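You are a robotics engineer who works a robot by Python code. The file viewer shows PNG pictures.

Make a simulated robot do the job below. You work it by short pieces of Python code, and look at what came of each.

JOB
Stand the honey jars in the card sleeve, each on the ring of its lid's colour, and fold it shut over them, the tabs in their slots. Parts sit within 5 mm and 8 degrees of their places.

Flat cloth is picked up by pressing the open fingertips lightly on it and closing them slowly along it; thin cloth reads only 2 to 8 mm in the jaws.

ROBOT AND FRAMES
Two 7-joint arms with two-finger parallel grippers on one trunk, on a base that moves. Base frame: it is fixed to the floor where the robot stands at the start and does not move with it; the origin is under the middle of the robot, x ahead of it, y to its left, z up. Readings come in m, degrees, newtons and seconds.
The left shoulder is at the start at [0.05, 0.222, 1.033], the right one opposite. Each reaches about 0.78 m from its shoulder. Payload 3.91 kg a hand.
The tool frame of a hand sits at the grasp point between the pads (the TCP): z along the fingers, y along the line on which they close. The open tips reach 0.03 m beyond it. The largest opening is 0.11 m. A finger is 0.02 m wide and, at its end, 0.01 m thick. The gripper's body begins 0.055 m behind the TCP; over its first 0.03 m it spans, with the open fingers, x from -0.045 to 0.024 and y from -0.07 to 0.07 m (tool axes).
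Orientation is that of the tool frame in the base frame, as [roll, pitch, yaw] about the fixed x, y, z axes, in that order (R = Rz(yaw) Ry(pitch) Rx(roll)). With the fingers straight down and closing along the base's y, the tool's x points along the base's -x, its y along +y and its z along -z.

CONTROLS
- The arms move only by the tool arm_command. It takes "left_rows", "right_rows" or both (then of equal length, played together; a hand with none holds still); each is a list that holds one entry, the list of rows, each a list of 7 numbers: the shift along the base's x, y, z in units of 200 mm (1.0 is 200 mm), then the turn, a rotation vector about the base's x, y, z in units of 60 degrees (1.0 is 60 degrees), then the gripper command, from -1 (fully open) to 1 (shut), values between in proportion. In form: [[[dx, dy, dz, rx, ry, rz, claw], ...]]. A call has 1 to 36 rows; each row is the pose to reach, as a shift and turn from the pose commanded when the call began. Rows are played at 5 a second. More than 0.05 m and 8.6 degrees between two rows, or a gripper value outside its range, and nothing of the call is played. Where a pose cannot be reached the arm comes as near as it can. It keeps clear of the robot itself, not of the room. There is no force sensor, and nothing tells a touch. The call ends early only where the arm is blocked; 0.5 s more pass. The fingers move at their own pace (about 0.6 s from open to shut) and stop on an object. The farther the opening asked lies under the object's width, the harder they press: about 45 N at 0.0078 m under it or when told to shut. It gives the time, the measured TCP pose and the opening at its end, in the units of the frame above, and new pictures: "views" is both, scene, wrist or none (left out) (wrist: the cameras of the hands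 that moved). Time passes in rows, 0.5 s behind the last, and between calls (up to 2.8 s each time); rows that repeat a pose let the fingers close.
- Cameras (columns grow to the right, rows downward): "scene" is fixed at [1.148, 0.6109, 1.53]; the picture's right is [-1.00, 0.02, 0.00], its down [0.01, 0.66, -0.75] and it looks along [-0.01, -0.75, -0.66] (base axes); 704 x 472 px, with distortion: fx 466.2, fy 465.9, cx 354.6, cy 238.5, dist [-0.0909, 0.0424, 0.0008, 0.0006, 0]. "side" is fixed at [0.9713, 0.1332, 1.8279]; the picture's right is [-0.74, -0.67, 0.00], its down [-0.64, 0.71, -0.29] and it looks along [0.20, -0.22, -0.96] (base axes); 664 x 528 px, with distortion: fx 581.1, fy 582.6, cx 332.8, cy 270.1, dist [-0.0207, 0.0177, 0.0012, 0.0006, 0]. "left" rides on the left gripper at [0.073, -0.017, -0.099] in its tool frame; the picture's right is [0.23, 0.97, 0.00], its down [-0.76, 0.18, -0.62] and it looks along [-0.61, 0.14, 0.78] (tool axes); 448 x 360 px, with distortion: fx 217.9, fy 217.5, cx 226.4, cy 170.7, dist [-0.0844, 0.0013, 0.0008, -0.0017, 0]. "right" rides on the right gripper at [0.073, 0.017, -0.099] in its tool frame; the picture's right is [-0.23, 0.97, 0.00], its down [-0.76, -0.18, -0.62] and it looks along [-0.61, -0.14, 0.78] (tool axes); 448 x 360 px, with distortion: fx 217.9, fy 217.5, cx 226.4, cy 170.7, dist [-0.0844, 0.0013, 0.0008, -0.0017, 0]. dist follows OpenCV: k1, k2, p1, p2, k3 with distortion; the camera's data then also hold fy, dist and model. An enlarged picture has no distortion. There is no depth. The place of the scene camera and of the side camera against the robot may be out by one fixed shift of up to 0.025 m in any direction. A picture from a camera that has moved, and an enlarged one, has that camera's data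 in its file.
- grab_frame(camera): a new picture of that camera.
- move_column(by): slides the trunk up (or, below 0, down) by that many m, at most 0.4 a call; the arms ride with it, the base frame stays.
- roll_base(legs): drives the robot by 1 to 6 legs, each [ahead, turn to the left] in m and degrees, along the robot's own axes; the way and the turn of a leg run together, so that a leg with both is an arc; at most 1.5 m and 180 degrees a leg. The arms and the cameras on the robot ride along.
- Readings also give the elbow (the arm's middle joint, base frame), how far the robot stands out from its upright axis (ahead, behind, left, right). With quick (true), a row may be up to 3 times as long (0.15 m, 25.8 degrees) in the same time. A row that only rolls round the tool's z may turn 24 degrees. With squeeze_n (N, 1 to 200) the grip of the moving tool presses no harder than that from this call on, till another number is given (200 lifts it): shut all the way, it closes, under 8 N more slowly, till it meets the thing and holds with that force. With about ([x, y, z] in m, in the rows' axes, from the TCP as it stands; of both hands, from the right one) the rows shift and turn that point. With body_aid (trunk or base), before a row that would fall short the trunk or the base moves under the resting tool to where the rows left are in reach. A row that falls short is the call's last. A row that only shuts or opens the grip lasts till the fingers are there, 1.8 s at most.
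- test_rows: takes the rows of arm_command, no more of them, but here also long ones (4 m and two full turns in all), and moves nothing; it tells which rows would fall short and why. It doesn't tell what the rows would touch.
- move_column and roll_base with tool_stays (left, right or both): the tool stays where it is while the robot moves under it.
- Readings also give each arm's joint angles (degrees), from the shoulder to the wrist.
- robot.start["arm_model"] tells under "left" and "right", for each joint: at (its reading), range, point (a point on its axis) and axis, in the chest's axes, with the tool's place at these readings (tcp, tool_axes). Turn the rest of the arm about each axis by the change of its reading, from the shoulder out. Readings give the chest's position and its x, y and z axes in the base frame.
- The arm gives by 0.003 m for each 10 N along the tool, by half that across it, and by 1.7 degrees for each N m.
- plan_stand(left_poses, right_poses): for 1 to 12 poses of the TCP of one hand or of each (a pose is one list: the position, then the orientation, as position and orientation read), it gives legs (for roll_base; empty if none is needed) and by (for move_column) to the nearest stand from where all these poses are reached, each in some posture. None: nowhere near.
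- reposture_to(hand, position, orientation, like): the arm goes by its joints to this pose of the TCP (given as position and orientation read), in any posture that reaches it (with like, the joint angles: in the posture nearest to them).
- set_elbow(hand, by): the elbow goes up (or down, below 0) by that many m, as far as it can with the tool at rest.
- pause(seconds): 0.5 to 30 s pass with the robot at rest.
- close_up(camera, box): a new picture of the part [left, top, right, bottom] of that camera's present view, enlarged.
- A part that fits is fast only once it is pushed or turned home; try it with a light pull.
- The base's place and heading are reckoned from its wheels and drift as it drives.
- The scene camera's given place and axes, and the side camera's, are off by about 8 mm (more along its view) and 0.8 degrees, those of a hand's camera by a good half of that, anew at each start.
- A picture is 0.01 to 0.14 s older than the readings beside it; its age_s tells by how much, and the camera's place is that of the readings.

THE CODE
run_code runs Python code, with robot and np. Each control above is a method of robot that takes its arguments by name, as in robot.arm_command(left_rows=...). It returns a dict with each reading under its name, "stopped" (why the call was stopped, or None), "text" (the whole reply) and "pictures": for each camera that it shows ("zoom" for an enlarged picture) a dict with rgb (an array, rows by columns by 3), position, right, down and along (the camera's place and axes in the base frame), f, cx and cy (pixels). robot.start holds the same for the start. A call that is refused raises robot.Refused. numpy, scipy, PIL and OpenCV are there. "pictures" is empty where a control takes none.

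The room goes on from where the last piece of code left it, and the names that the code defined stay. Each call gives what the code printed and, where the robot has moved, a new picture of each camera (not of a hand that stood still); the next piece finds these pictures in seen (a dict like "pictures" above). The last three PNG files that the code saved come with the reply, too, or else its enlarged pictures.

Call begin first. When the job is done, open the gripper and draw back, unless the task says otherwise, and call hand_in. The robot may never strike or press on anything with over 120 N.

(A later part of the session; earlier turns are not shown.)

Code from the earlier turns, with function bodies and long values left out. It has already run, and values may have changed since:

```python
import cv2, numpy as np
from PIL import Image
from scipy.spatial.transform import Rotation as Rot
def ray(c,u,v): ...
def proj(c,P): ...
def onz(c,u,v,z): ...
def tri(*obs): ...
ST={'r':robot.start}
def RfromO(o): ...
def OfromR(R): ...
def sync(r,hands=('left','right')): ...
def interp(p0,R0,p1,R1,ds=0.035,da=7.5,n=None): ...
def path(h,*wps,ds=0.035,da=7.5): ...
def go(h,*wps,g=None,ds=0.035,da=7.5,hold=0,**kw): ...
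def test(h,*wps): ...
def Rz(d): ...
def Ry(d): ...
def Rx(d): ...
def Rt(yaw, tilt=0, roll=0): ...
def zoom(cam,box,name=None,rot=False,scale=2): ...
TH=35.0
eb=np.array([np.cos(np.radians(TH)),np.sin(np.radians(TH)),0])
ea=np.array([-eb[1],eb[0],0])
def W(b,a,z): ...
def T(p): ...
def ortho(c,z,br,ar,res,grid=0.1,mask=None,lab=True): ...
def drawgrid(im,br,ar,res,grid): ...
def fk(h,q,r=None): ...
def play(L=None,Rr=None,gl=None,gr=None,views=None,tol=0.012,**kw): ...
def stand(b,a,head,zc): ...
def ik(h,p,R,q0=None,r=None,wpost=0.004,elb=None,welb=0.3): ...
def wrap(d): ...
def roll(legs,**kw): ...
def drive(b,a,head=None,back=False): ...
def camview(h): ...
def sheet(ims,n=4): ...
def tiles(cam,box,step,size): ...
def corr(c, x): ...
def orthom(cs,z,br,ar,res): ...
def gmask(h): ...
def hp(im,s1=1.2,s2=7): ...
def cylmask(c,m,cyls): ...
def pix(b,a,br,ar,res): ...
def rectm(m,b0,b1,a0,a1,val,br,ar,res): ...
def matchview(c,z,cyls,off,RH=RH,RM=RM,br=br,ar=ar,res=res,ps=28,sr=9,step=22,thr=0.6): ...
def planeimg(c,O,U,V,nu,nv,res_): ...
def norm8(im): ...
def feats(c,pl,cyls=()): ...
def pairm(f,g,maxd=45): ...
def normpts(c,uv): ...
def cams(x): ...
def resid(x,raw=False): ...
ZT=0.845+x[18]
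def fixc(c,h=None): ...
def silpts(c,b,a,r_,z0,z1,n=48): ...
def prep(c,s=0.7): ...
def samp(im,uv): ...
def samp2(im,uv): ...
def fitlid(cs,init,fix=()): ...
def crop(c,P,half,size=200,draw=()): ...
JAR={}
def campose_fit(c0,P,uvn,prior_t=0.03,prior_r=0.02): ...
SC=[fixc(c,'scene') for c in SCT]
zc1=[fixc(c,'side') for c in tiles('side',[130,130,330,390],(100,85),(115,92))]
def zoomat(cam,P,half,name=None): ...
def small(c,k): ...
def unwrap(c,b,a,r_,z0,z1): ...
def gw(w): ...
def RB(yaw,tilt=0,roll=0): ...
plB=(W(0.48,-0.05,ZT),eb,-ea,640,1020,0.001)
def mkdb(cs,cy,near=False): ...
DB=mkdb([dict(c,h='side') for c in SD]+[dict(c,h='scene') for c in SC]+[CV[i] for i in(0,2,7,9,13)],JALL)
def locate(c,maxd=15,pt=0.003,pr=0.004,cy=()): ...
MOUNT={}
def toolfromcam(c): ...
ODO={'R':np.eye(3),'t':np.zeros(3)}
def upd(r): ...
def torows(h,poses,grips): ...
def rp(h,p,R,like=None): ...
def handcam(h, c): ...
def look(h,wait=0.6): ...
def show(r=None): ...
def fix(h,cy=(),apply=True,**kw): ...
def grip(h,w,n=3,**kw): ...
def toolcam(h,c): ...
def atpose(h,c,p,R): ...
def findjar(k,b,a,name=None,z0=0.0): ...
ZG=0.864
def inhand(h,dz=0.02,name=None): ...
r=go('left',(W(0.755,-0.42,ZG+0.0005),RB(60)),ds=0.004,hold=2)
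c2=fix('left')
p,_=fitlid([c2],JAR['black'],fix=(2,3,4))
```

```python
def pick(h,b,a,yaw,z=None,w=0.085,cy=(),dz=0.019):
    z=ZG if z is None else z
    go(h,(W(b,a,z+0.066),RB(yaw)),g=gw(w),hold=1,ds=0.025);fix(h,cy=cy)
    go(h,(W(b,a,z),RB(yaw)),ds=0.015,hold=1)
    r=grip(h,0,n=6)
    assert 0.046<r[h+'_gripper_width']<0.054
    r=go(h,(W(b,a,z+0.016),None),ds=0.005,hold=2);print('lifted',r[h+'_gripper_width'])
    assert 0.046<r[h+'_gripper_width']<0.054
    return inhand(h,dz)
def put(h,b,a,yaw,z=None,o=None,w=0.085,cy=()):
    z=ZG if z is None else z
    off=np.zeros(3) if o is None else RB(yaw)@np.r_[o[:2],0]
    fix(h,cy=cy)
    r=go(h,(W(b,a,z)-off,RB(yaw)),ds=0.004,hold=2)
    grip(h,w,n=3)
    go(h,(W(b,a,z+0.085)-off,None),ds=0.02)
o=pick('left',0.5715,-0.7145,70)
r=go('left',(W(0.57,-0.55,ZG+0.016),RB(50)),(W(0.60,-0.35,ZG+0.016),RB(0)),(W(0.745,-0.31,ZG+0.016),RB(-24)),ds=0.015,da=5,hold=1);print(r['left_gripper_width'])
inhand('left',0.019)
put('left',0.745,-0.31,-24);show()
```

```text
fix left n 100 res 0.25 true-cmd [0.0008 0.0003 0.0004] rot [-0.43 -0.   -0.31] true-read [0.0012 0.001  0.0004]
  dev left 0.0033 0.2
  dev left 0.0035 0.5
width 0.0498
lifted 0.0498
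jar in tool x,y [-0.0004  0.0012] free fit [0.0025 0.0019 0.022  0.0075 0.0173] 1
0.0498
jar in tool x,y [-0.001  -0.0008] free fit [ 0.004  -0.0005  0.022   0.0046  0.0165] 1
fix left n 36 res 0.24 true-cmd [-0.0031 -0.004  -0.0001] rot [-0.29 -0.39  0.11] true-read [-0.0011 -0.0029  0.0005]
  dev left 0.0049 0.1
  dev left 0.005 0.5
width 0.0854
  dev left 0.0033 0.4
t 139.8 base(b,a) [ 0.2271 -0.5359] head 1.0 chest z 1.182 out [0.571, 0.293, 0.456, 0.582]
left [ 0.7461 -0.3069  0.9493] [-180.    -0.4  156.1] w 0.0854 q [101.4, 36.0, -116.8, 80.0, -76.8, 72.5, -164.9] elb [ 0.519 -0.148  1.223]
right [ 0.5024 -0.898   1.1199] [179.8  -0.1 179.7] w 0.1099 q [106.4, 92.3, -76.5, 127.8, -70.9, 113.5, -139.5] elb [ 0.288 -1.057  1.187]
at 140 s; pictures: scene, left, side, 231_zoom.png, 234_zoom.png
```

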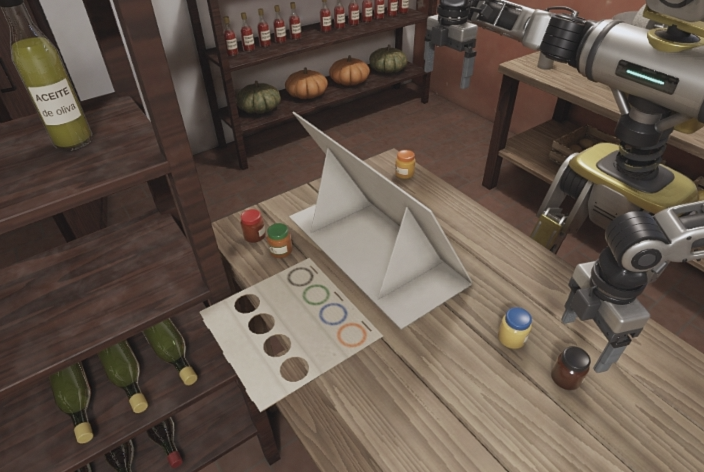

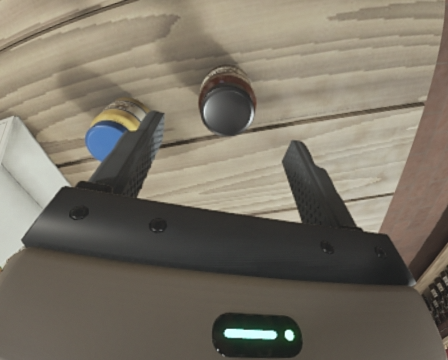

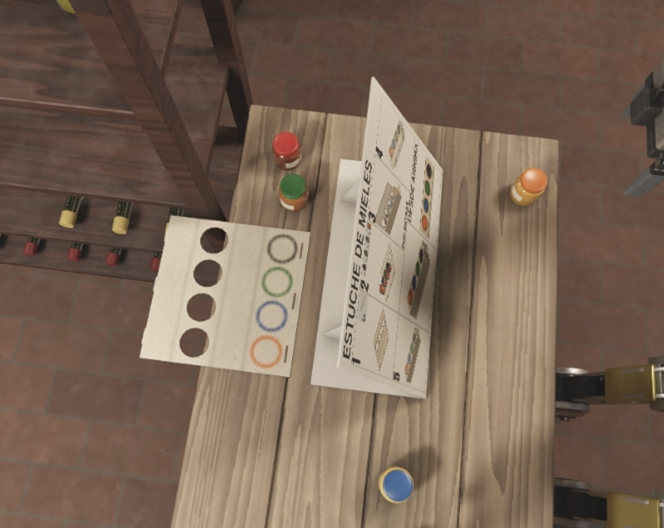

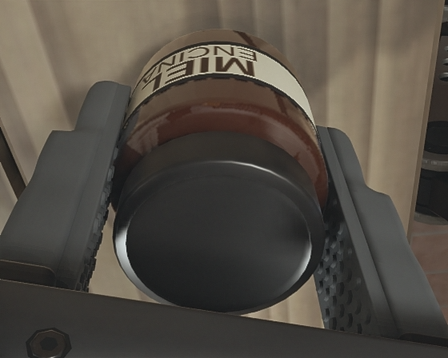

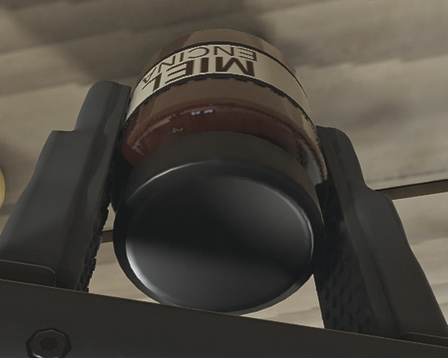

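```python
go('left',(W(0.65,-0.25,1.02),RB(0)))
for p,yw in [((0.5666,-0.947,0.864),30),((0.5666,-0.947,0.96),30),((0.575,-0.66,0.864),-50),((0.575,-0.66,0.96),-50)]:
    q,e,ea_,pts=ik('right',W(*p),RB(yw));print(q.round(),round(e,4),round(ea_,2),T(pts[3]))
go('right',(W(0.5666,-0.947,1.0),RB(25)),g=gw(0.085),hold=1)
c2=fix('right');p,_=fitlid([c2],JAR['orange'],fix=(2,3,4));print(p);show()
```

```text
[ 118.   82. -146.  114. -103.   63. -171.] 0.0096 5.01 [ 0.341  -1.048   1.1894]
[ 139.   87. -146.  120.  -96.   84. -171.] 0.0156 7.28 [ 0.314  -1.0524  1.1867]
[  77.   41. -101.  119. -108.   78.  -49.] 0.0 0.01 [ 0.5138 -0.9339  1.1221]
[  96.   42. -102.  124.  -91.   81.  -48.] 0.0 0.01 [ 0.5162 -0.9388  1.1971]
  dev right 0.0253 4.6
STOPPED None
t: 142.3
left_position: [0.6748, 0.1693, 1.0202]
left_orientation: [179.9, -0.2, -144.8]
left_gripper_width: 0.0854
left_joint angles: [118.4, 57.7, -120.2, 106.7, -77.3, 80.7, -136.6]
left_elbow: [0.3902, 0.1929, 1.2483]
right_position: [0.9925, -0.4486, 1.0204]
right_orientation: [-179.8, -0.1, -124.6]
right_gripper_width: 0.0847
right_joint angles: [93.4, 92.0, -86.5, 119.2, -86.8, 96.2, -172.3]
right_elbow: [0.8477, -0.6941, 1.1808]
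right hand out of reach, approached as far as the arm can: row 5 (row 5: joint 7 at its end (1 is at the shoulder); short by 0.026 m and 4.0 degrees)
right joints allow a turn about the tool's z of: [340.0, 0.0]
trunk travel left (down, up): [-0.421, 0.061]
robot x, y, heading: [0.4934, -0.3087, 36.0]
stands out: [0.474, 0.293, 0.536, 0.58]
chest position: [0.4935, -0.3068, 1.1789]
chest axes: [[0.812, 0.5837, 0.0], [-0.5837, 0.812, 0.0], [0.0, 0.0, 1.0]]
Traceback (most recent call last):
  File "code39", line 5, in <module>
    go('right',(W(0.5666,-0.947,1.0),RB(25)),g=gw(0.085),hold=1)
    ~~^^^^^^^^^^^^^^^^^^^^^^^^^^^^^^^^^^^^^^^^^^^^^^^^^^^^^^^^^^
  File "code3", line 59, in go
    return play(L=ps,gl=g,**kw) if h=='left' else play(Rr=ps,gr=g,**kw)
                                                  ~~~~^^^^^^^^^^^^^^^^^
  File "code12", line 26, in play
    print('STOPPED',r['stopped']);print(r['text']);sync(r,[h for h in P if P[h] is not None]);raise RuntimeError('stopped')
                                                                                              ^^^^^^^^^^^^^^^^^^^^^^^^^^^^^
RuntimeError: stopped
at 142 s; pictures: scene, right, left, side
```

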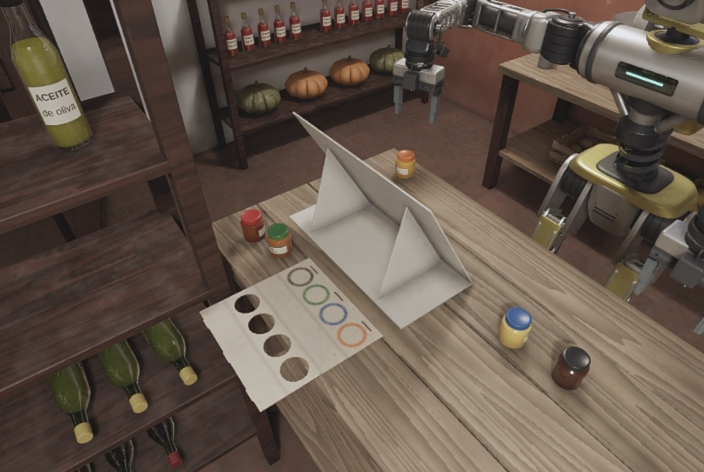

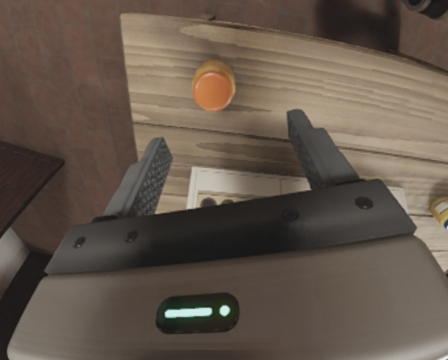

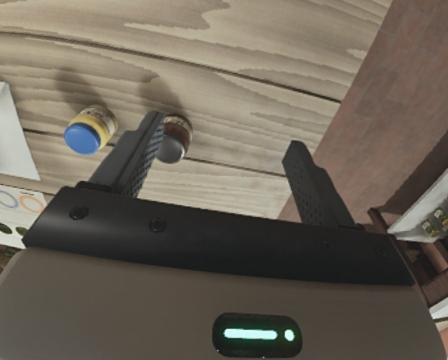

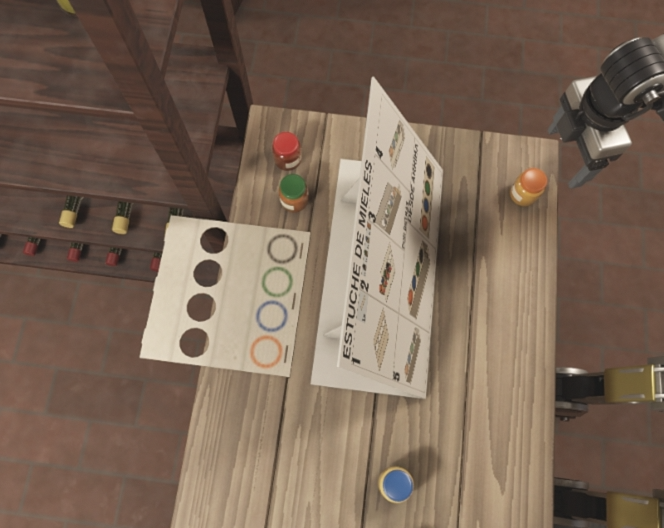

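```python
go('right',(W(0.5666,-0.947,0.98),RB(-10)),g=gw(0.085),hold=1)
c2=fix('right');p,_=fitlid([c2],JAR['orange'],fix=(2,3,4));print(p)
o=pick('right',0.5666,-0.947,-10)
r=go('right',(W(0.572,-0.66,ZG+0.016),RB(-78)),ds=0.015,da=5,hold=1);print(r['right_gripper_width'])
o=inhand('right',0.019)
put('right',0.572,-0.66,-78)
go('right',(W(0.56,-0.85,1.1),RB(-10)));
JAR['orange'],_=findjar('orange',0.572,-0.66,'a.png');show()
```

```text
fix right n 180 res 0.28 true-cmd [-0.0001  0.0027  0.0019] rot [ 0.04 -0.22  0.1 ] true-read [-0.0005  0.0034  0.0004]
[ 0.5669 -0.947   0.0221  0.8743  0.8843]
  dev right 0.0043 0.2
fix right n 112 res 0.3 true-cmd [0.0002 0.0001 0.0005] rot [-0.08 -0.27  0.05] true-read [-0.0004  0.0038  0.0023]
  dev right 0.0043 0.6
  dev right 0.0045 0.5
width 0.0506
  dev right 0.0056 0.5
lifted 0.0506
jar in tool x,y [0.0002 0.0021] free fit [-0.0007  0.0024  0.022   0.0132  0.0192] 1
  dev right 0.0053 0.4
0.0506
jar in tool x,y [-0.0016  0.0025] free fit [0.0003 0.0022 0.022  0.0111 0.0208] 1
no fix
  dev right 0.0036 0.4
  dev right 0.0035 0.4
width 0.0847
  dev right 0.0035 0.4
  dev right 0.0034 0.5
orange [ 0.5727 -0.6619  0.022   0.8724  0.8843]
t 161.8 base(b,a) [ 0.2271 -0.5359] head 1.0 chest z 1.18 out [0.474, 0.293, 0.536, 0.574]
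left [ 0.6502 -0.2474  1.0194] [ 179.9   -0.2 -179.8] w 0.0854 q [118.3, 57.7, -120.3, 106.8, -77.4, 80.5, -136.5] elb [ 0.429 -0.069  1.254]
right [ 0.559  -0.8532  1.0996] [179.8  -0.4 170.2] w 0.0847 q [96.0, 78.3, -73.3, 122.7, -75.7, 108.2, -122.5] elb [ 0.363 -1.04   1.194]
at 162 s; pictures: scene, right, side, a.png
```

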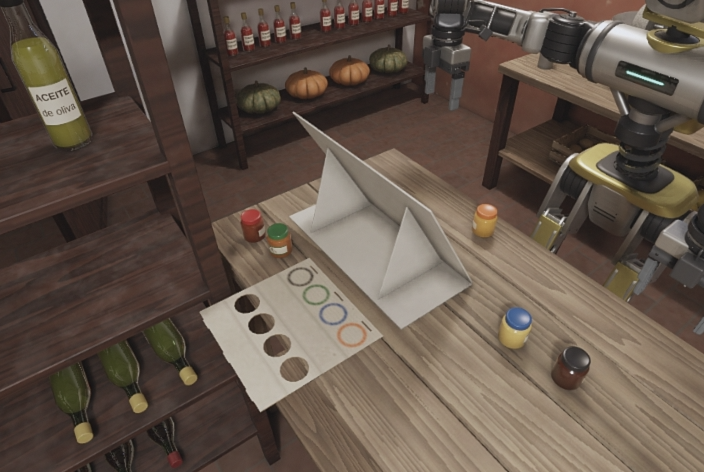

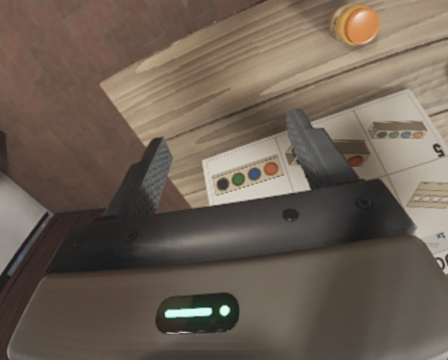

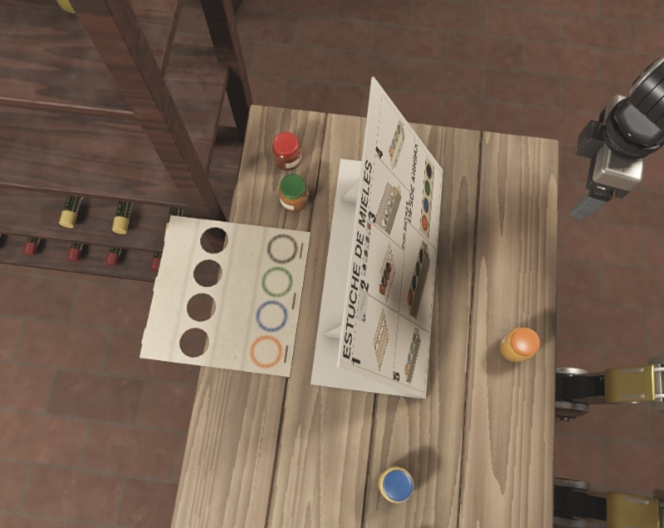

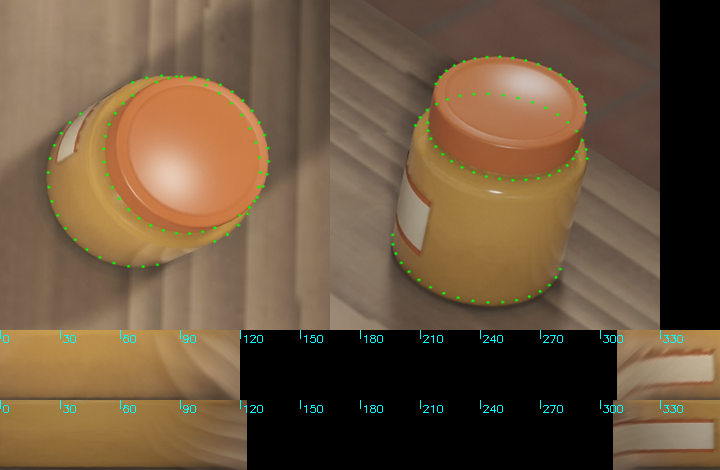

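```python
MOUNT['right']=(MOUNT['right'][0]+[0,-0.0022,0],MOUNT['right'][1])
for p,yw in [((0.5727,-0.662,0.864),85),((0.745,-0.2,0.864),7)]:
    q,e,ea_,pts=ik('left',W(*p),RB(yw));print(q.round(),round(e,4),round(ea_,2),T(pts[3]))
go('left',(W(0.60,-0.5,1.0),RB(60)),(W(0.5727,-0.662,0.97),RB(85)),hold=1);fix('left')
o=pick('left',0.5727,-0.662,85)
r=go('left',(W(0.58,-0.5,ZG+0.016),RB(60)),(W(0.62,-0.22,ZG+0.016),RB(10)),(W(0.745,-0.20,ZG+0.016),RB(7)),ds=0.015,da=5,hold=1);print(r['left_gripper_width'])
inhand('left',0.019)
put('left',0.745,-0.20,7)
go('left',(W(0.70,-0.28,1.05),RB(0)),hold=1);c2=fix('left')
for k,(b,a) in {'orange':(0.745,-0.2),'black':(0.745,-0.31),'blue':(0.7544,-0.4218)}.items():
    JAR[k],u=fitlid([c2],[b,a,0.022,0.874,0.884],fix=(2,3,4));print(k,JAR[k],len(u))
show()
```

```text
[  77.  -10. -101.   79. -101.   80.   -4.] 0.0 0.02 [ 0.5569 -0.3792  1.11  ]
[  77.   47.  -94.   71.  -94.   75. -149.] 0.0 0.02 [ 0.4834 -0.1046  1.1304]
  dev left 0.0041 0.2
fix left n 109 res 0.23 true-cmd [ 0.003   0.0031 -0.0013] rot [-0.33  0.06  0.08] true-read [ 0.0016  0.0001 -0.0003]
fix left n 83 res 0.24 true-cmd [ 0.     -0.0006  0.001 ] rot [-0.16  0.04  0.02] true-read [ 0.0011 -0.0007  0.0016]
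width 0.0504
lifted 0.0504
jar in tool x,y [-0.0008  0.0009] free fit [-0.      0.0001  0.022   0.0094  0.0204] 1
  dev left 0.0034 0.2
0.0504
jar in tool x,y [-0.0006 -0.0005] free fit [-0.0008 -0.0002  0.022   0.012   0.021 ] 1
fix left n 27 res 0.17 true-cmd [-0.0026 -0.003  -0.0014] rot [ 0.05 -0.08 -0.1 ] true-read [-0.0012 -0.0041  0.0016]
  dev left 0.0039 0.2
  dev left 0.0039 0.2
width 0.0846
  dev left 0.0042 0.2
  dev left 0.0038 0.4
fix left n 198 res 0.35 true-cmd [-0.      0.0011 -0.0005] rot [-0.17 -0.48  0.05] true-read [-0.0016 -0.0025 -0.0002]
orange [ 0.7505 -0.198   0.022   0.874   0.884 ] 1
black [ 0.7459 -0.3061  0.022   0.874   0.884 ] 1
blue [ 0.7544 -0.4218  0.022   0.874   0.884 ] 0
t 186.7 base(b,a) [ 0.2271 -0.5359] head 1.0 chest z 1.179 out [0.524, 0.293, 0.502, 0.574]
left [ 0.7016 -0.2764  1.0497] [ 180.     0.3 -179.9] w 0.0846 q [112.9, 48.1, -110.5, 93.4, -75.3, 85.9, -138.6] elb [ 0.472 -0.1    1.253]
right [ 0.559  -0.8539  1.098 ] [179.9  -0.4 170.1] w 0.0847 q [98.9, 78.1, -76.2, 122.6, -75.3, 107.9, -122.3] elb [ 0.363 -1.04   1.195]
at 187 s; pictures: scene, left, side, 274_zoom.png, 277_zoom.png
```

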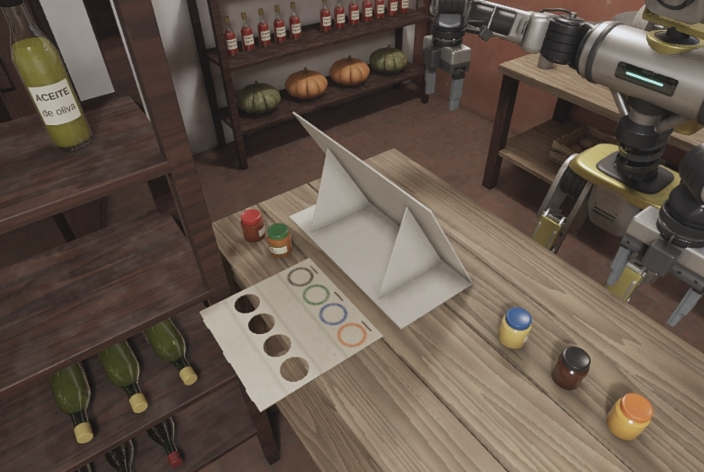

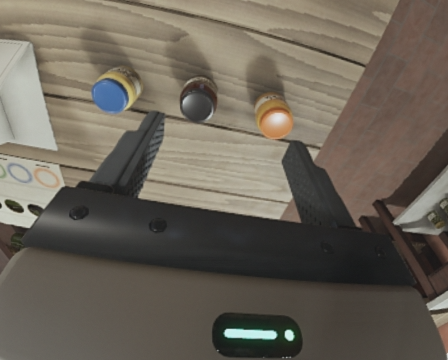

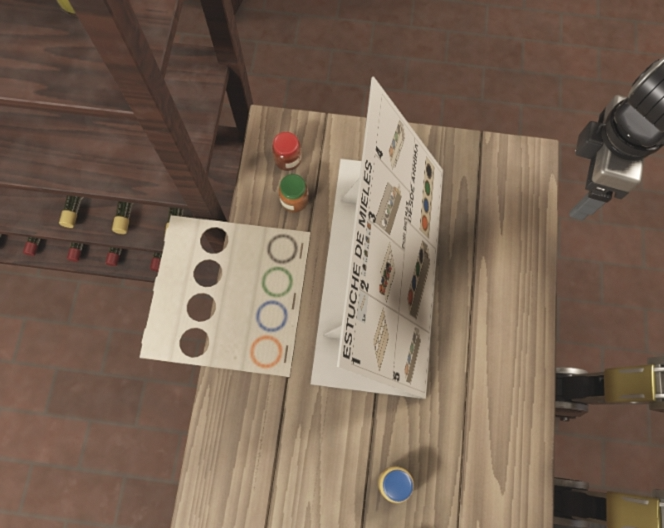

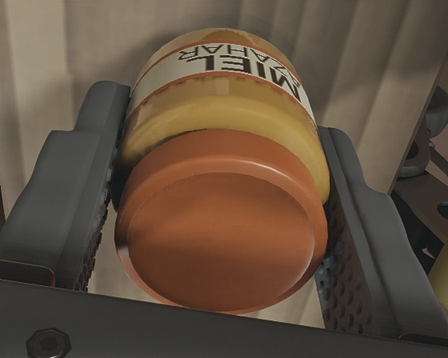

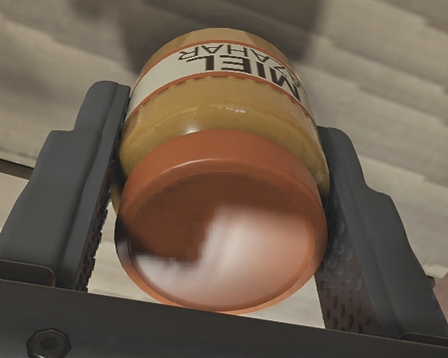

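```python
def BP(x_,y_,z):
    bx,by,hd=ST['r']['robot x, y, heading'];return Rz(hd)@np.array([x_,y_,z])+[bx,by,0]
def BR(yaw,tilt=0,roll=0): return Rt(ST['r']['robot x, y, heading'][2]+yaw,tilt,roll)
def drive(b,a,head=None,back=False):
    x_,y_,hd=ST['r']['robot x, y, heading'];d=W(b,a,0)[:2]-[x_,y_];dist=np.linalg.norm(d)
    dirn=np.degrees(np.arctan2(d[1],d[0]))+(180 if back else 0)
    legs=[[0,wrap(dirn-hd)],[-dist if back else dist,0]]
    if head is not None: legs.append([0,wrap(head+TH-dirn)])
    legs=[l for l in legs if abs(l[0])>0.002 or abs(l[1])>0.3]
    print(np.round(legs,3).tolist());return roll(legs)
r=play(L=path('left',(BP(0.37,0.2,1.15),BR(0,10))),Rr=path('right',(BP(0.37,-0.2,1.15),BR(0,10))),gl=-1,gr=-1);show()
roll([[-0.14,0]])
drive(0.09,0.45,0);show()
```

```text
dev left 0.0031 0.5
  dev right 0.0034 0.5
t 188.1 base(b,a) [ 0.227 -0.536] head 1.0 chest z 1.177 out [0.403, 0.293, 0.515, 0.516]
left [ 0.594  -0.3272  1.152 ] [ 179.7    9.6 -179. ] w 0.1095 q [130.0, 54.0, -102.2, 119.4, -68.7, 92.7, -115.9] elb [ 0.419 -0.083  1.296]
right [ 0.5988 -0.7313  1.1478] [ 179.9    9.6 -178.8] w 0.1098 q [106.3, 54.0, -75.1, 119.8, -76.0, 105.3, -112.2] elb [ 0.465 -0.984  1.236]
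base (b,a) [ 0.0854 -0.5382] heading 36.0 None
[[0.0, 88.735], [0.988, 0.0], [0.0, -89.735]]
base (b,a) [0.1036 0.4739] heading 33.9 None
t 202.4 base(b,a) [0.1036 0.4739] head -1.1 chest z 1.176 out [0.403, 0.293, 0.515, 0.517]
left [0.4732 0.6671 1.1512] [179.9   9.4 179.1] w 0.1095 q [129.7, 54.0, -102.0, 119.4, -68.6, 92.8, -115.9] elb [0.309 0.921 1.295]
right [0.466  0.2637 1.1479] [180.    9.6 179.2] w 0.1098 q [106.1, 54.2, -75.0, 119.8, -76.1, 105.4, -112.4] elb [0.324 0.015 1.233]
at 202 s; pictures: scene, right, left, side
```

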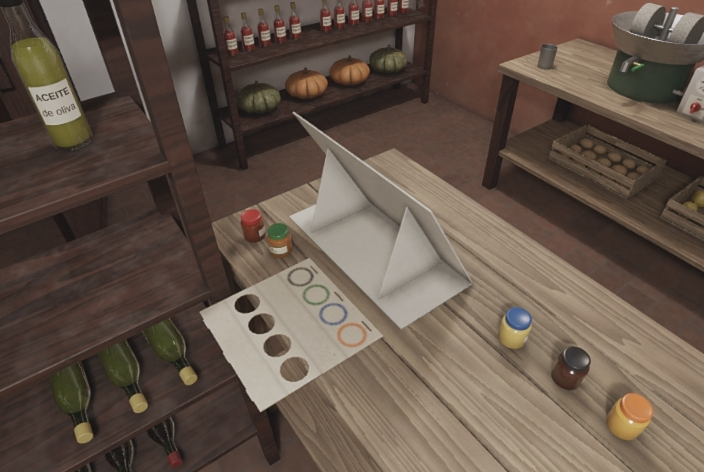

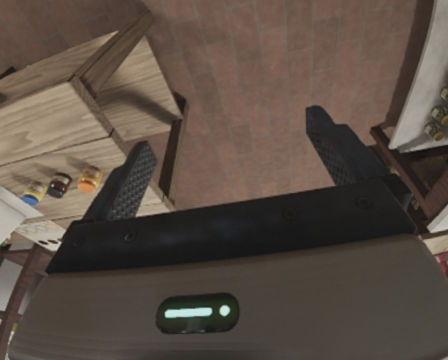

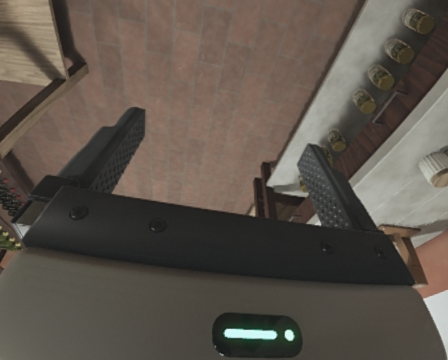

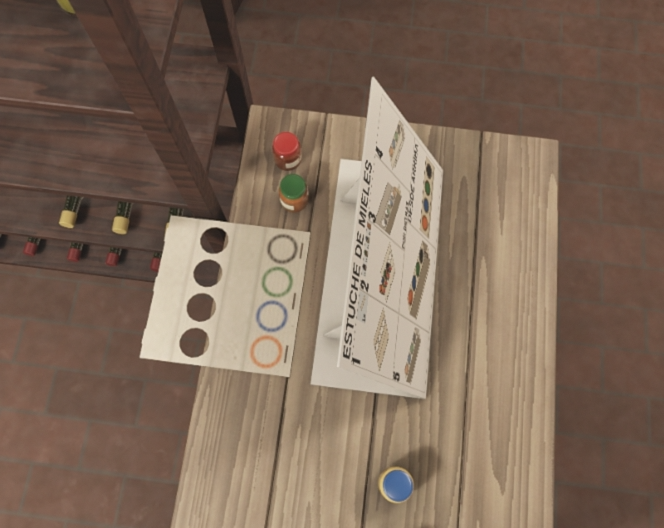

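```python
drive(1.45,0.43,-90)
roll([[0.45,0]]);show()
```

```text
[[0.0, -0.768], [1.347, 0.0], [0.0, -88.132]]
base (b,a) [1.5068 0.398 ] heading -56.8 None
base (b,a) [ 1.4876 -0.056 ] heading -57.0 None
t 216.2 base(b,a) [ 1.4876 -0.056 ] head -92.0 chest z 1.175 out [0.403, 0.293, 0.515, 0.517]
left [ 1.6805 -0.4309  1.1512] [179.8   9.4  88.3] w 0.1095 q [129.6, 54.1, -102.0, 119.4, -68.7, 92.8, -116.0] elb [ 1.936 -0.27   1.298]
right [ 1.2756 -0.4201  1.1484] [179.8   9.5  88.7] w 0.1098 q [106.1, 54.1, -74.9, 119.8, -76.1, 105.4, -112.3] elb [ 1.029 -0.273  1.232]
at 216 s; pictures: scene, right, left, side
```

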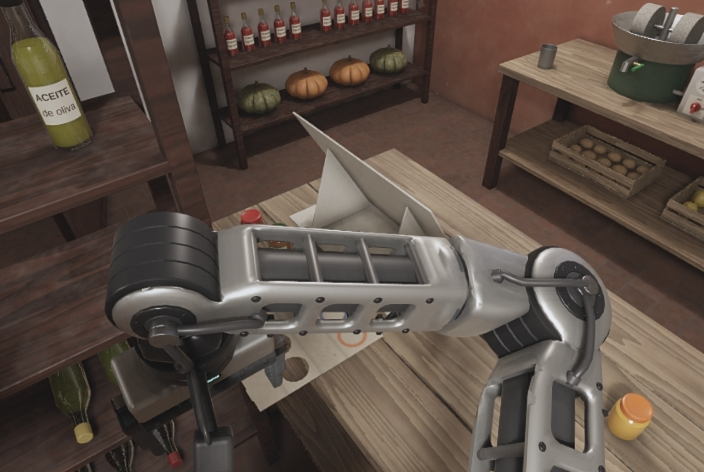

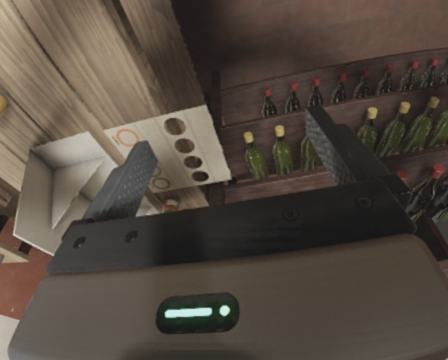

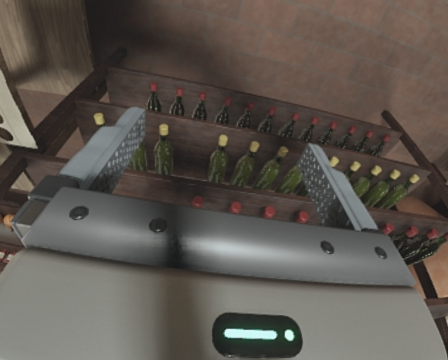

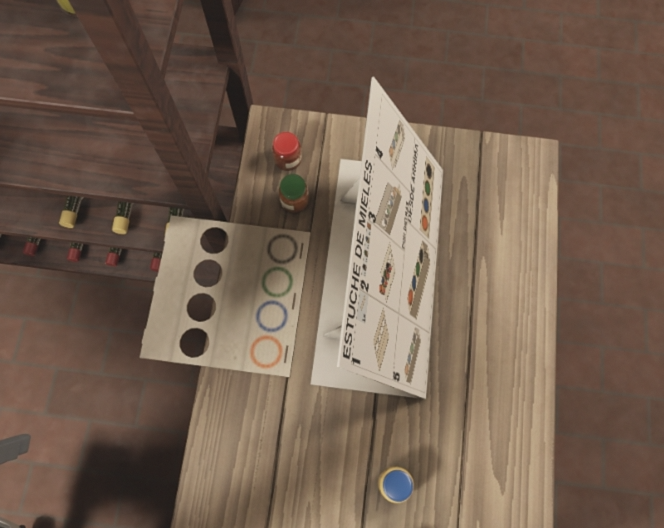

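```python
go('right',(W(1.05,-0.42,1.08),RB(-120,0)),hold=1)
def relocal(h,maxd=120,cy=()):
    c=look(h);o=locate(c,maxd=maxd,pt=0.08,pr=0.06,cy=cy)
    if o is None: print('no match');return
    c2=o[0];o=locate(c2,maxd=10,pt=0.02,pr=0.02,cy=cy);c2=o[0]
    Rc=lambda c:np.stack([c['right'],c['down'],c['along']],1)
    dR=Rc(c2)@Rc(c).T;rv=np.degrees(Rot.from_matrix(dR).as_rotvec());print('n',o[1],'res',o[2],'rot',rv,'shift',T(c2['position']-c['position']))
    Ry_=Rz(rv[2]);t=c2['position']-Ry_@c['position'];t[2]=0
    ODO['R']=Ry_@ODO['R'];ODO['t']=Ry_@ODO['t']+t
    r=upd(robot.pause(seconds=0.5));sync(r);show()
relocal('right')
```

```text
n 370 res 0.38285062169347084 rot [-0.047   0.0792  1.0893] shift [-0.0105  0.0007  0.0015]
t 219.2 base(b,a) [ 1.471  -0.0486] head -90.9 chest z 1.176 out [0.424, 0.293, 0.515, 0.572]
left [ 1.672  -0.4211  1.1499] [179.8   9.4  89.4] w 0.1095 q [129.6, 54.1, -102.0, 119.4, -68.7, 92.8, -115.9] elb [ 1.923 -0.253  1.297]
right [ 1.0422 -0.4221  1.0796] [-180.     0.1   61.3] w 0.1098 q [94.3, 81.2, -77.0, 102.8, -85.6, 106.6, -129.7] elb [ 0.959 -0.16   1.186]
at 219 s; pictures: scene, right, side
```

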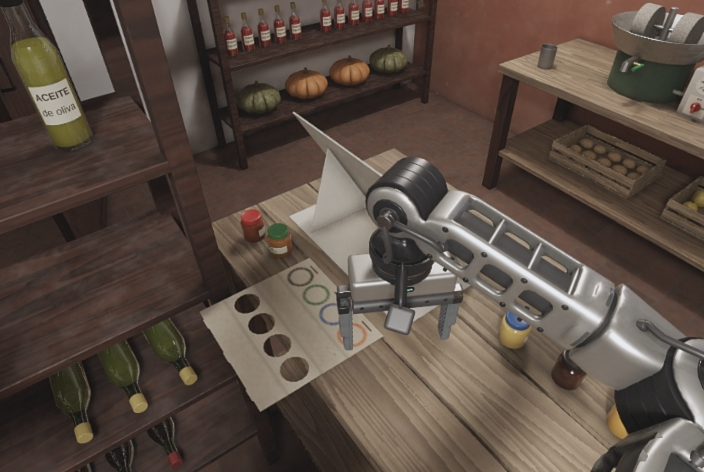

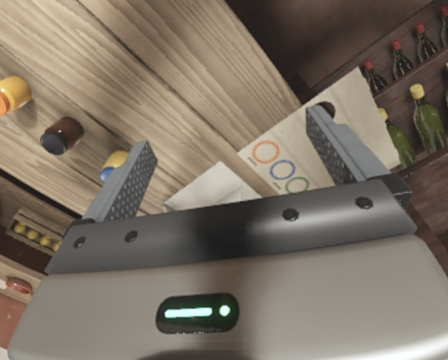

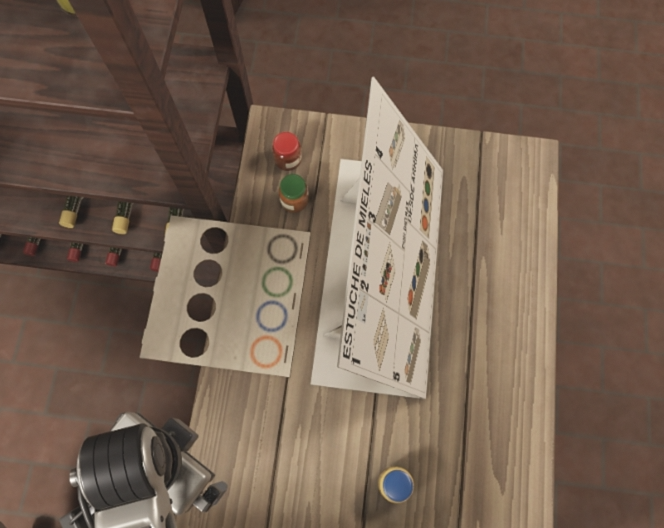

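```python
def boxd(P,lo,hi): P=np.atleast_2d(P);return np.linalg.norm(np.maximum(np.maximum(np.array(lo)-P,P-np.array(hi)),0),axis=1)
_s=np.linspace(0,1,14)
BOARD=np.array([[0.712+u*0.153,a_,0.826+u*0.255] for u in _s for a_ in np.linspace(-0.975,-0.555,22)]+[[0.712+u*0.125+v*(0.175-u*0.125),a_,0.826+u*0.2*(1-v)+0.0] for u in _s for v in _s for a_ in(-0.655,-0.87)])
def clear(h,q,r=None):
    p,R,pts=fk(h,q,r);sh,el,wr=pts[1],pts[3],pts[5]
    S=[(sh+(el-sh)*u,0.065) for u in _s]+[(el+(wr-el)*u,0.055) for u in _s]+[(wr+(p-wr)*u*0.45,0.045) for u in _s]
    S+=[(p+R@np.array([x_,y_,z_]),0.003) for x_ in(-0.045,0.024) for y_ in(-0.07,0,0.07) for z_ in(-0.055,-0.1)]+[(p+R@MOUNT[h][0]+R@np.array([0.008,0,-0.01]),0.025)]
    P=T(np.array([s[0] for s in S]));rad=np.array([s[1] for s in S])
    d1=(boxd(P,[1.11,-1.25,0],[2.8,-0.835,2])-rad).min()
    d2=(np.linalg.norm(P[:,None]-BOARD[None],axis=2).min(1)-rad).min()
    d3=(boxd(P,[0.5,-1.07,0],[1.092,-0.075,ZT])-rad).min()
    return np.array([d1,d2,d3]).round(3)
RING={'orange':(0.9872,-0.6015),'blue':(0.9875,-0.6625),'green':(0.9878,-0.7235),'black':(0.9881,-0.7845)}
for st in [(1.40,-0.37,-100),(1.40,-0.33,-110),(1.39,-0.37,-120)]:
    rs=stand(st[0],st[1],st[2]+TH,1.18);print(st)
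    for nm,p,yw,q7 in [('green',(0.9804,-0.881,0.864),-90,-90),('greenup',(0.9804,-0.881,0.96),-90,-90),('gring',(0.988,-0.7235,0.864),90,70),('black',(0.988,-0.785,0.96),90,70),('orange',(0.988,-0.6,0.864),90,70),('st or',(0.75,-0.198,0.864),90,20),('st blue',(0.754,-0.42,0.864),90,20)]:
        q,e,ea_,pts=ik('right',W(*p),RB(yw),[90,45,-90,80,-80,80,q7],rs);print(' ',nm,q.round(),round(e,4),round(ea_,2),T(pts[3]).round(2),clear('right',q,rs))
```

```text
(1.4, -0.37, -100)
  green [  79.   36.  -97.   53.  -90.   74. -171.] 0.0043 1.85 [ 0.97 -0.6   1.13] [0.051 0.051 0.091]
  greenup [  88.   39.  -93.   57.  -90.   86. -171.] 0.0014 0.61 [ 0.96 -0.59  1.17] [0.055 0.048 0.187]
  gring [  68.   66.  -87.   99. -101.   75.   25.] 0.0 0.01 [ 0.89 -0.46  1.13] [0.099 0.007 0.092]
  black [ 90.  58. -96.  89. -90.  84.  21.] 0.0 0.01 [ 0.9  -0.51  1.18] [0.055 0.049 0.188]
  orange [  31.   87.  -57.  123. -107.   70.   29.] 0.0 0.01 [ 0.88 -0.35  1.16] [0.184 0.039 0.092]
  st or [  12.  113. -116.   79.   20.   36. -127.] 0.0 0.02 [ 0.9  -0.3   1.28] [0.389 0.242 0.092]
  st blue [ 13. 114. -75.  91. -50.  36. -49.] 0.0 0.0 [ 0.9  -0.31  1.28] [0.389 0.056 0.092]
(1.4, -0.33, -110)
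  green [  81.   14. -101.   35.  -90.   68. -171.] 0.0289 10.16 [ 1.03 -0.55  1.13] [0.032 0.064 0.087]
  greenup [  89.   16.  -96.   39.  -90.   79. -171.] 0.0248 8.98 [ 1.01 -0.55  1.17] [0.034 0.061 0.181]
  gring [ 78.  42. -95.  79. -97.  76.  18.] 0.0 0.0 [ 0.92 -0.45  1.13] [0.099 0.028 0.092]
  black [ 91.  32. -99.  63. -85.  83.  11.] 0.0 0.01 [ 0.95 -0.5   1.18] [0.055 0.054 0.188]
  orange [  69.   64.  -89.  109. -105.   76.   26.] 0.0 0.01 [ 0.88 -0.34  1.13] [0.184 0.042 0.092]
  st or [ 10. 115. -85.  86. -28.  32. -84.] 0.0 0.0 [ 0.92 -0.19  1.29] [0.469 0.259 0.092]
  st blue [  6.  96. -38.  86. -81.  59. -29.] 0.0 0.0 [ 0.89 -0.21  1.2 ] [0.469 0.056 0.092]
(1.39, -0.37, -120)
  green [  81.    4. -103.   35.  -90.   69. -171.] 0.0282 9.91 [ 1.02 -0.56  1.13] [0.033 0.064 0.087]
  greenup [  89.    6.  -96.   39.  -90.   80. -171.] 0.0241 8.72 [ 1.01 -0.55  1.17] [0.035 0.061 0.181]
  gring [ 79.  33. -97.  79. -97.  76.  18.] 0.0 0.0 [ 0.92 -0.45  1.13] [0.099 0.027 0.092]
  black [  92.   22. -100.   64.  -85.   83.   12.] 0.0 0.01 [ 0.95 -0.5   1.19] [0.055 0.054 0.188]
  orange [  73.   55.  -94.  109. -105.   77.   26.] 0.0 0.01 [ 0.88 -0.34  1.12] [0.184 0.042 0.092]
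  st or [ 14. 111. -74.  87. -51.  39. -70.] 0.0 0.0 [ 0.94 -0.15  1.27] [0.468 0.259 0.092]
  st blue [ 45.  84. -65.  87. -93.  70. -28.] 0.0 0.0 [ 0.9  -0.19  1.15] [0.468 0.056 0.092]
at 219 s; pictures: none, as the robot has not moved
```

```python
r=upd(robot.move_column(by=0.05));sync(r)
print(test('left',(BP(0.2,0.45,1.1),BR(60,0))));print(test('right',(BP(0.34,-0.32,1.15),BR(-30,0))))
r=play(L=path('left',(BP(0.2,0.45,1.1),BR(60,0))),Rr=path('right',(BP(0.34,-0.32,1.15),BR(-30,0))));show()
```

```text
every row is in reach
every row is in reach
  dev left 0.0033 0.1
t 222.7 base(b,a) [ 1.471  -0.0486] head -90.9 chest z 1.23 out [0.388, 0.293, 0.548, 0.572]
left [ 1.9207 -0.2542  1.1004] [-179.9    0.   149. ] w 0.1095 q [114.5, 118.6, -91.5, 131.2, -85.4, 112.7, -106.6] elb [1.966 0.008 1.178]
right [ 1.145  -0.3854  1.1514] [-179.9    0.    59. ] w 0.1098 q [98.4, 76.5, -75.8, 120.3, -76.5, 108.2, -103.5] elb [ 0.965 -0.182  1.249]
at 223 s; pictures: scene, right, left, side
```

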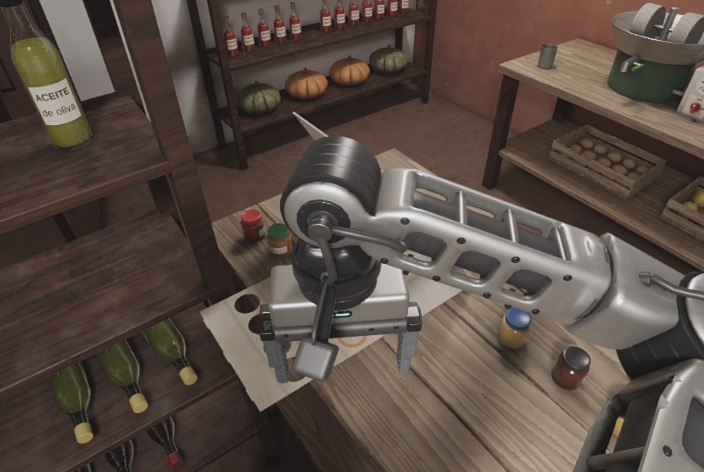

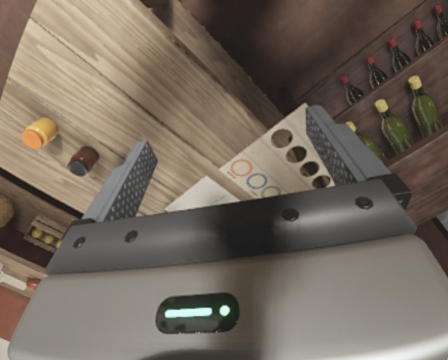

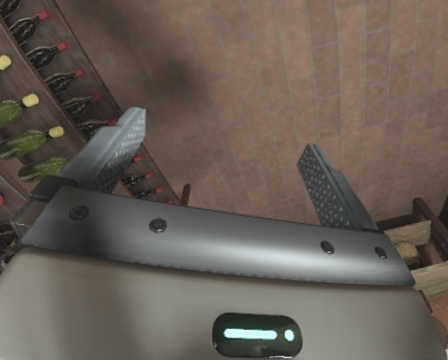

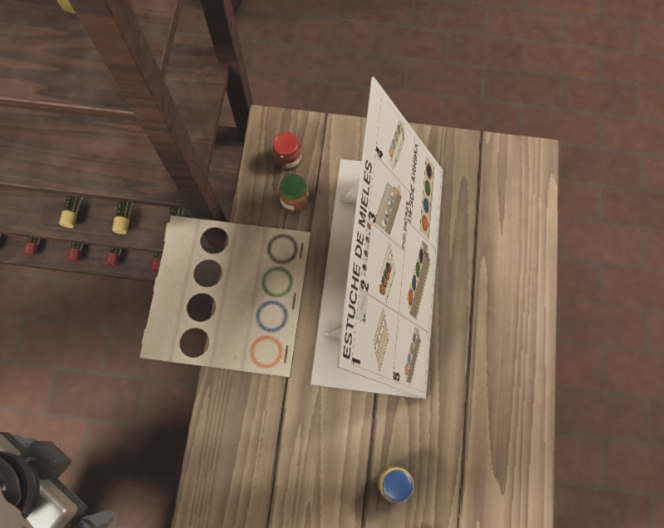

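```python
assert ST['r']['stands out'][0]<0.45
drive(1.405,-0.36)
relocal('right',maxd=40)
```

```text
[[0.0, -11.061], [0.318, 0.0]]
base (b,a) [ 1.4072 -0.3661] heading -66.51070729396717 None
n 176 res 0.5259498225153935 rot [0.0375 0.0525 0.131 ] shift [ 0.0028  0.0066 -0.0001]
t 227.0 base(b,a) [ 1.4095 -0.3592] head -101.4 chest z 1.23 out [0.388, 0.293, 0.548, 0.572]
left [ 1.8107 -0.6433  1.1015] [180.    0.1 138.2] w 0.1095 q [114.5, 118.3, -91.3, 131.1, -85.2, 112.9, -106.5] elb [ 1.904 -0.395  1.179]
right [ 1.0242 -0.6258  1.152 ] [-179.8   -0.1   48.3] w 0.1098 q [98.4, 76.5, -75.7, 120.3, -76.4, 108.4, -103.4] elb [ 0.884 -0.393  1.248]
at 227 s; pictures: scene, right, left, side
```

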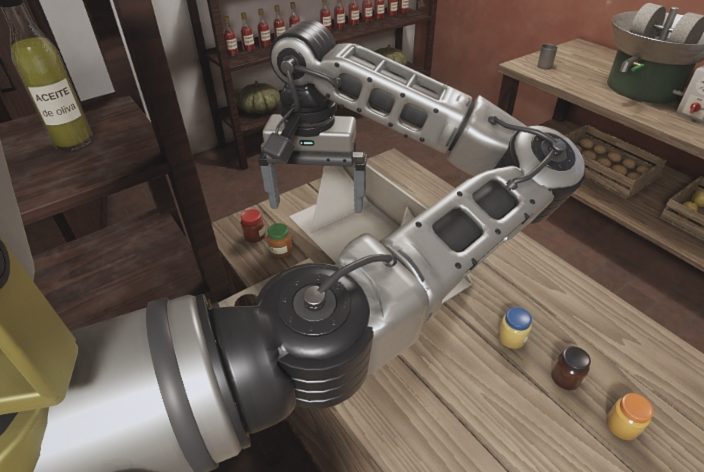

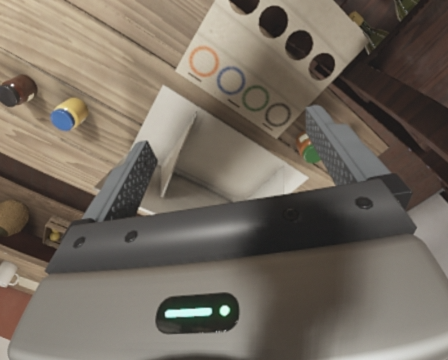

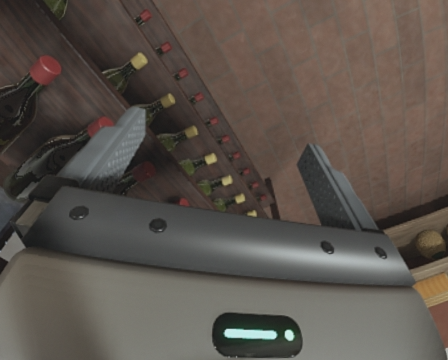

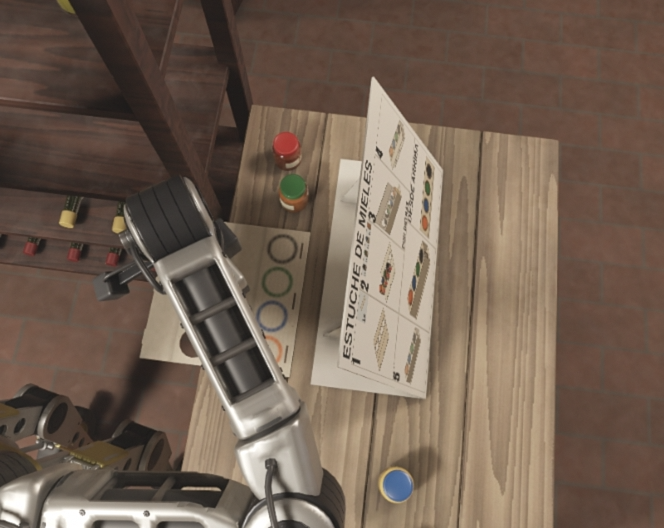

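```python
def cl(h='right'): print('clear shelf/board/table',clear(h,ST['r'][h+'_joint angles']))
for p in [(0.9804,-0.881,0.95),(0.9804,-0.881,0.864)]:
    q,e,ea_,pts=ik('right',W(*p),RB(-110));print(q.round(),round(e,4),T(pts[3]),clear('right',q))
print(test('right',(W(0.99,-0.75,1.0),RB(-115)),(W(0.9804,-0.881,0.95),RB(-110)),(W(0.9804,-0.881,0.864),RB(-110))))
go('right',(W(0.995,-0.72,1.02),RB(-115)),g=gw(0.075),ds=0.025,hold=1);cl();fix('right');show()
```

```text
[  82.   30.  -93.   42.  -90.   80. -160.] 0.0001 [ 0.9994 -0.5972  1.19  ] [0.053 0.043 0.178]
[  72.   21.  -88.   24.  -92.   72. -168.] 0.0003 [ 1.0409 -0.612   1.1416] [0.052 0.043 0.092]
every row is in reach
clear shelf/board/table [0.08  0.045 0.248]
fix right n 37 res 0.34 true-cmd [-0.0008 -0.0008  0.0013] rot [ 0.15  0.05 -0.11] true-read [-0.0013 -0.001   0.0011]
t 229.4 base(b,a) [ 1.4095 -0.3592] head -101.4 chest z 1.23 out [0.485, 0.293, 0.548, 0.548]
left [ 1.8107 -0.6433  1.1014] [180.    0.1 138.2] w 0.1095 q [114.5, 118.3, -91.3, 131.1, -85.2, 112.9, -106.5] elb [ 1.904 -0.395  1.179]
right [ 0.9955 -0.7198  1.0202] [180.    0.   64.9] w 0.0747 q [82.1, 65.4, -83.6, 101.0, -93.3, 89.9, -130.9] elb [ 0.897 -0.45   1.213]
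at 229 s; pictures: scene, right, side
```

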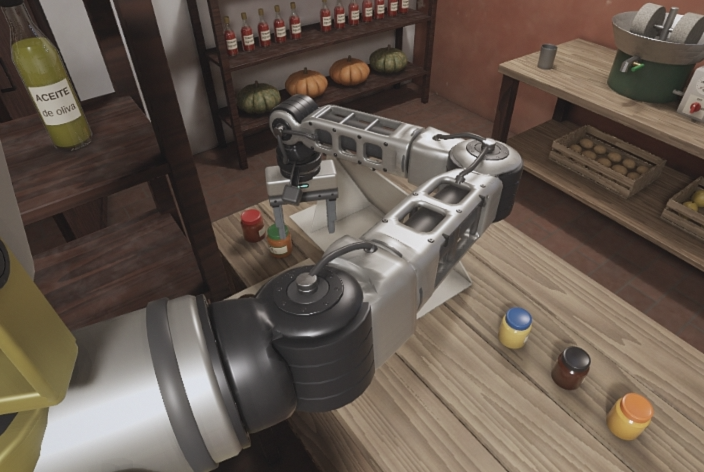

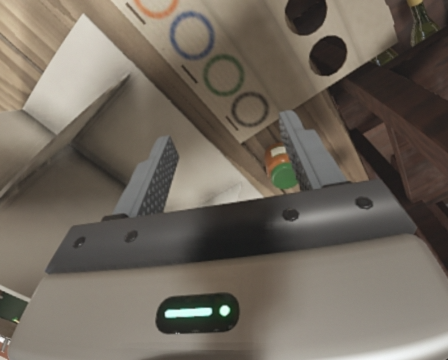

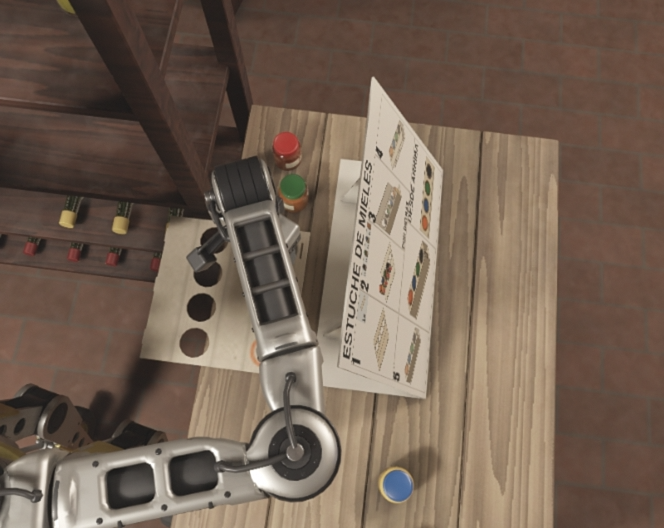

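```python
ZC=ZT+0.0015
plC=(W(0.93,-0.55,ZC),eb,-ea,280,290,0.001)
DBC=[]
for c in [dict(c,h='side') for c in zc1]+[dict(c,h='scene') for c in SC]:
    f=feats(c,plC)
    if f is None: continue
    t=T(f['P']);ok=(t[:,0]>0.94)&(t[:,0]<1.075)&(t[:,1]>-0.825)&(t[:,1]<-0.56)
    if ok.sum()>10: DBC.append({k:v[ok] for k,v in f.items()})
print([len(f['xy']) for f in DBC])
def locate(c,maxd=15,pt=0.003,pr=0.004,cy=()):
    Ps=[];Us=[]
    for pl,db in((plB,DB),(plC,DBC)):
        if not db: continue
        f=feats(c,pl,cy);seen_=set()
        for g in db:
            for a,b in pairm(f,g,maxd):
                if a in seen_: continue
                seen_.add(a);Ps.append(g['P'][b]);Us.append(f['uv'][a])
    if len(Ps)<10: return None
    y,e,m=campose_fit(c,np.array(Ps),normpts(c,Us),pt,pr);c2=corr(c,y)
    return c2,len(Ps),m,np.array(Ps),np.array(Us)
fix('right')
go('right',(W(0.9804,-0.881,0.945),RB(-110)),ds=0.02,hold=1);cl();c2=fix('right')
p,u=fitlid([c2],JAR['green'],fix=(2,3,4));print(p,len(u));show()
```

```text
[23, 133, 120, 52, 404, 135]
fix right n 104 res 0.36 true-cmd [-0.0004 -0.0002  0.0008] rot [-0.03 -0.12 -0.07] true-read [-0.0017 -0.0011  0.0018]
  dev right 0.0042 0.2
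clear shelf/board/table [0.05 0.05 0.17]
fix right n 52 res 0.28 true-cmd [ 0.0014  0.0041 -0.0006] rot [-0.12  0.23 -0.1 ] true-read [-0.0012  0.0024  0.002 ]
[ 0.9806 -0.8805  0.022   0.8736  0.8838] 1
t 233.0 base(b,a) [ 1.4095 -0.3592] head -101.4 chest z 1.231 out [0.642, 0.293, 0.548, 0.41]
left [ 1.8108 -0.6434  1.1015] [180.    0.1 138.2] w 0.1095 q [114.5, 118.4, -91.5, 131.2, -85.5, 112.6, -106.6] elb [ 1.904 -0.393  1.179]
right [ 0.983  -0.8793  0.9424] [-179.9    0.    70.1] w 0.0747 q [78.4, 29.8, -86.2, 41.6, -95.2, 81.2, -159.6] elb [ 1.001 -0.595  1.177]
at 233 s; pictures: scene, right, side
```

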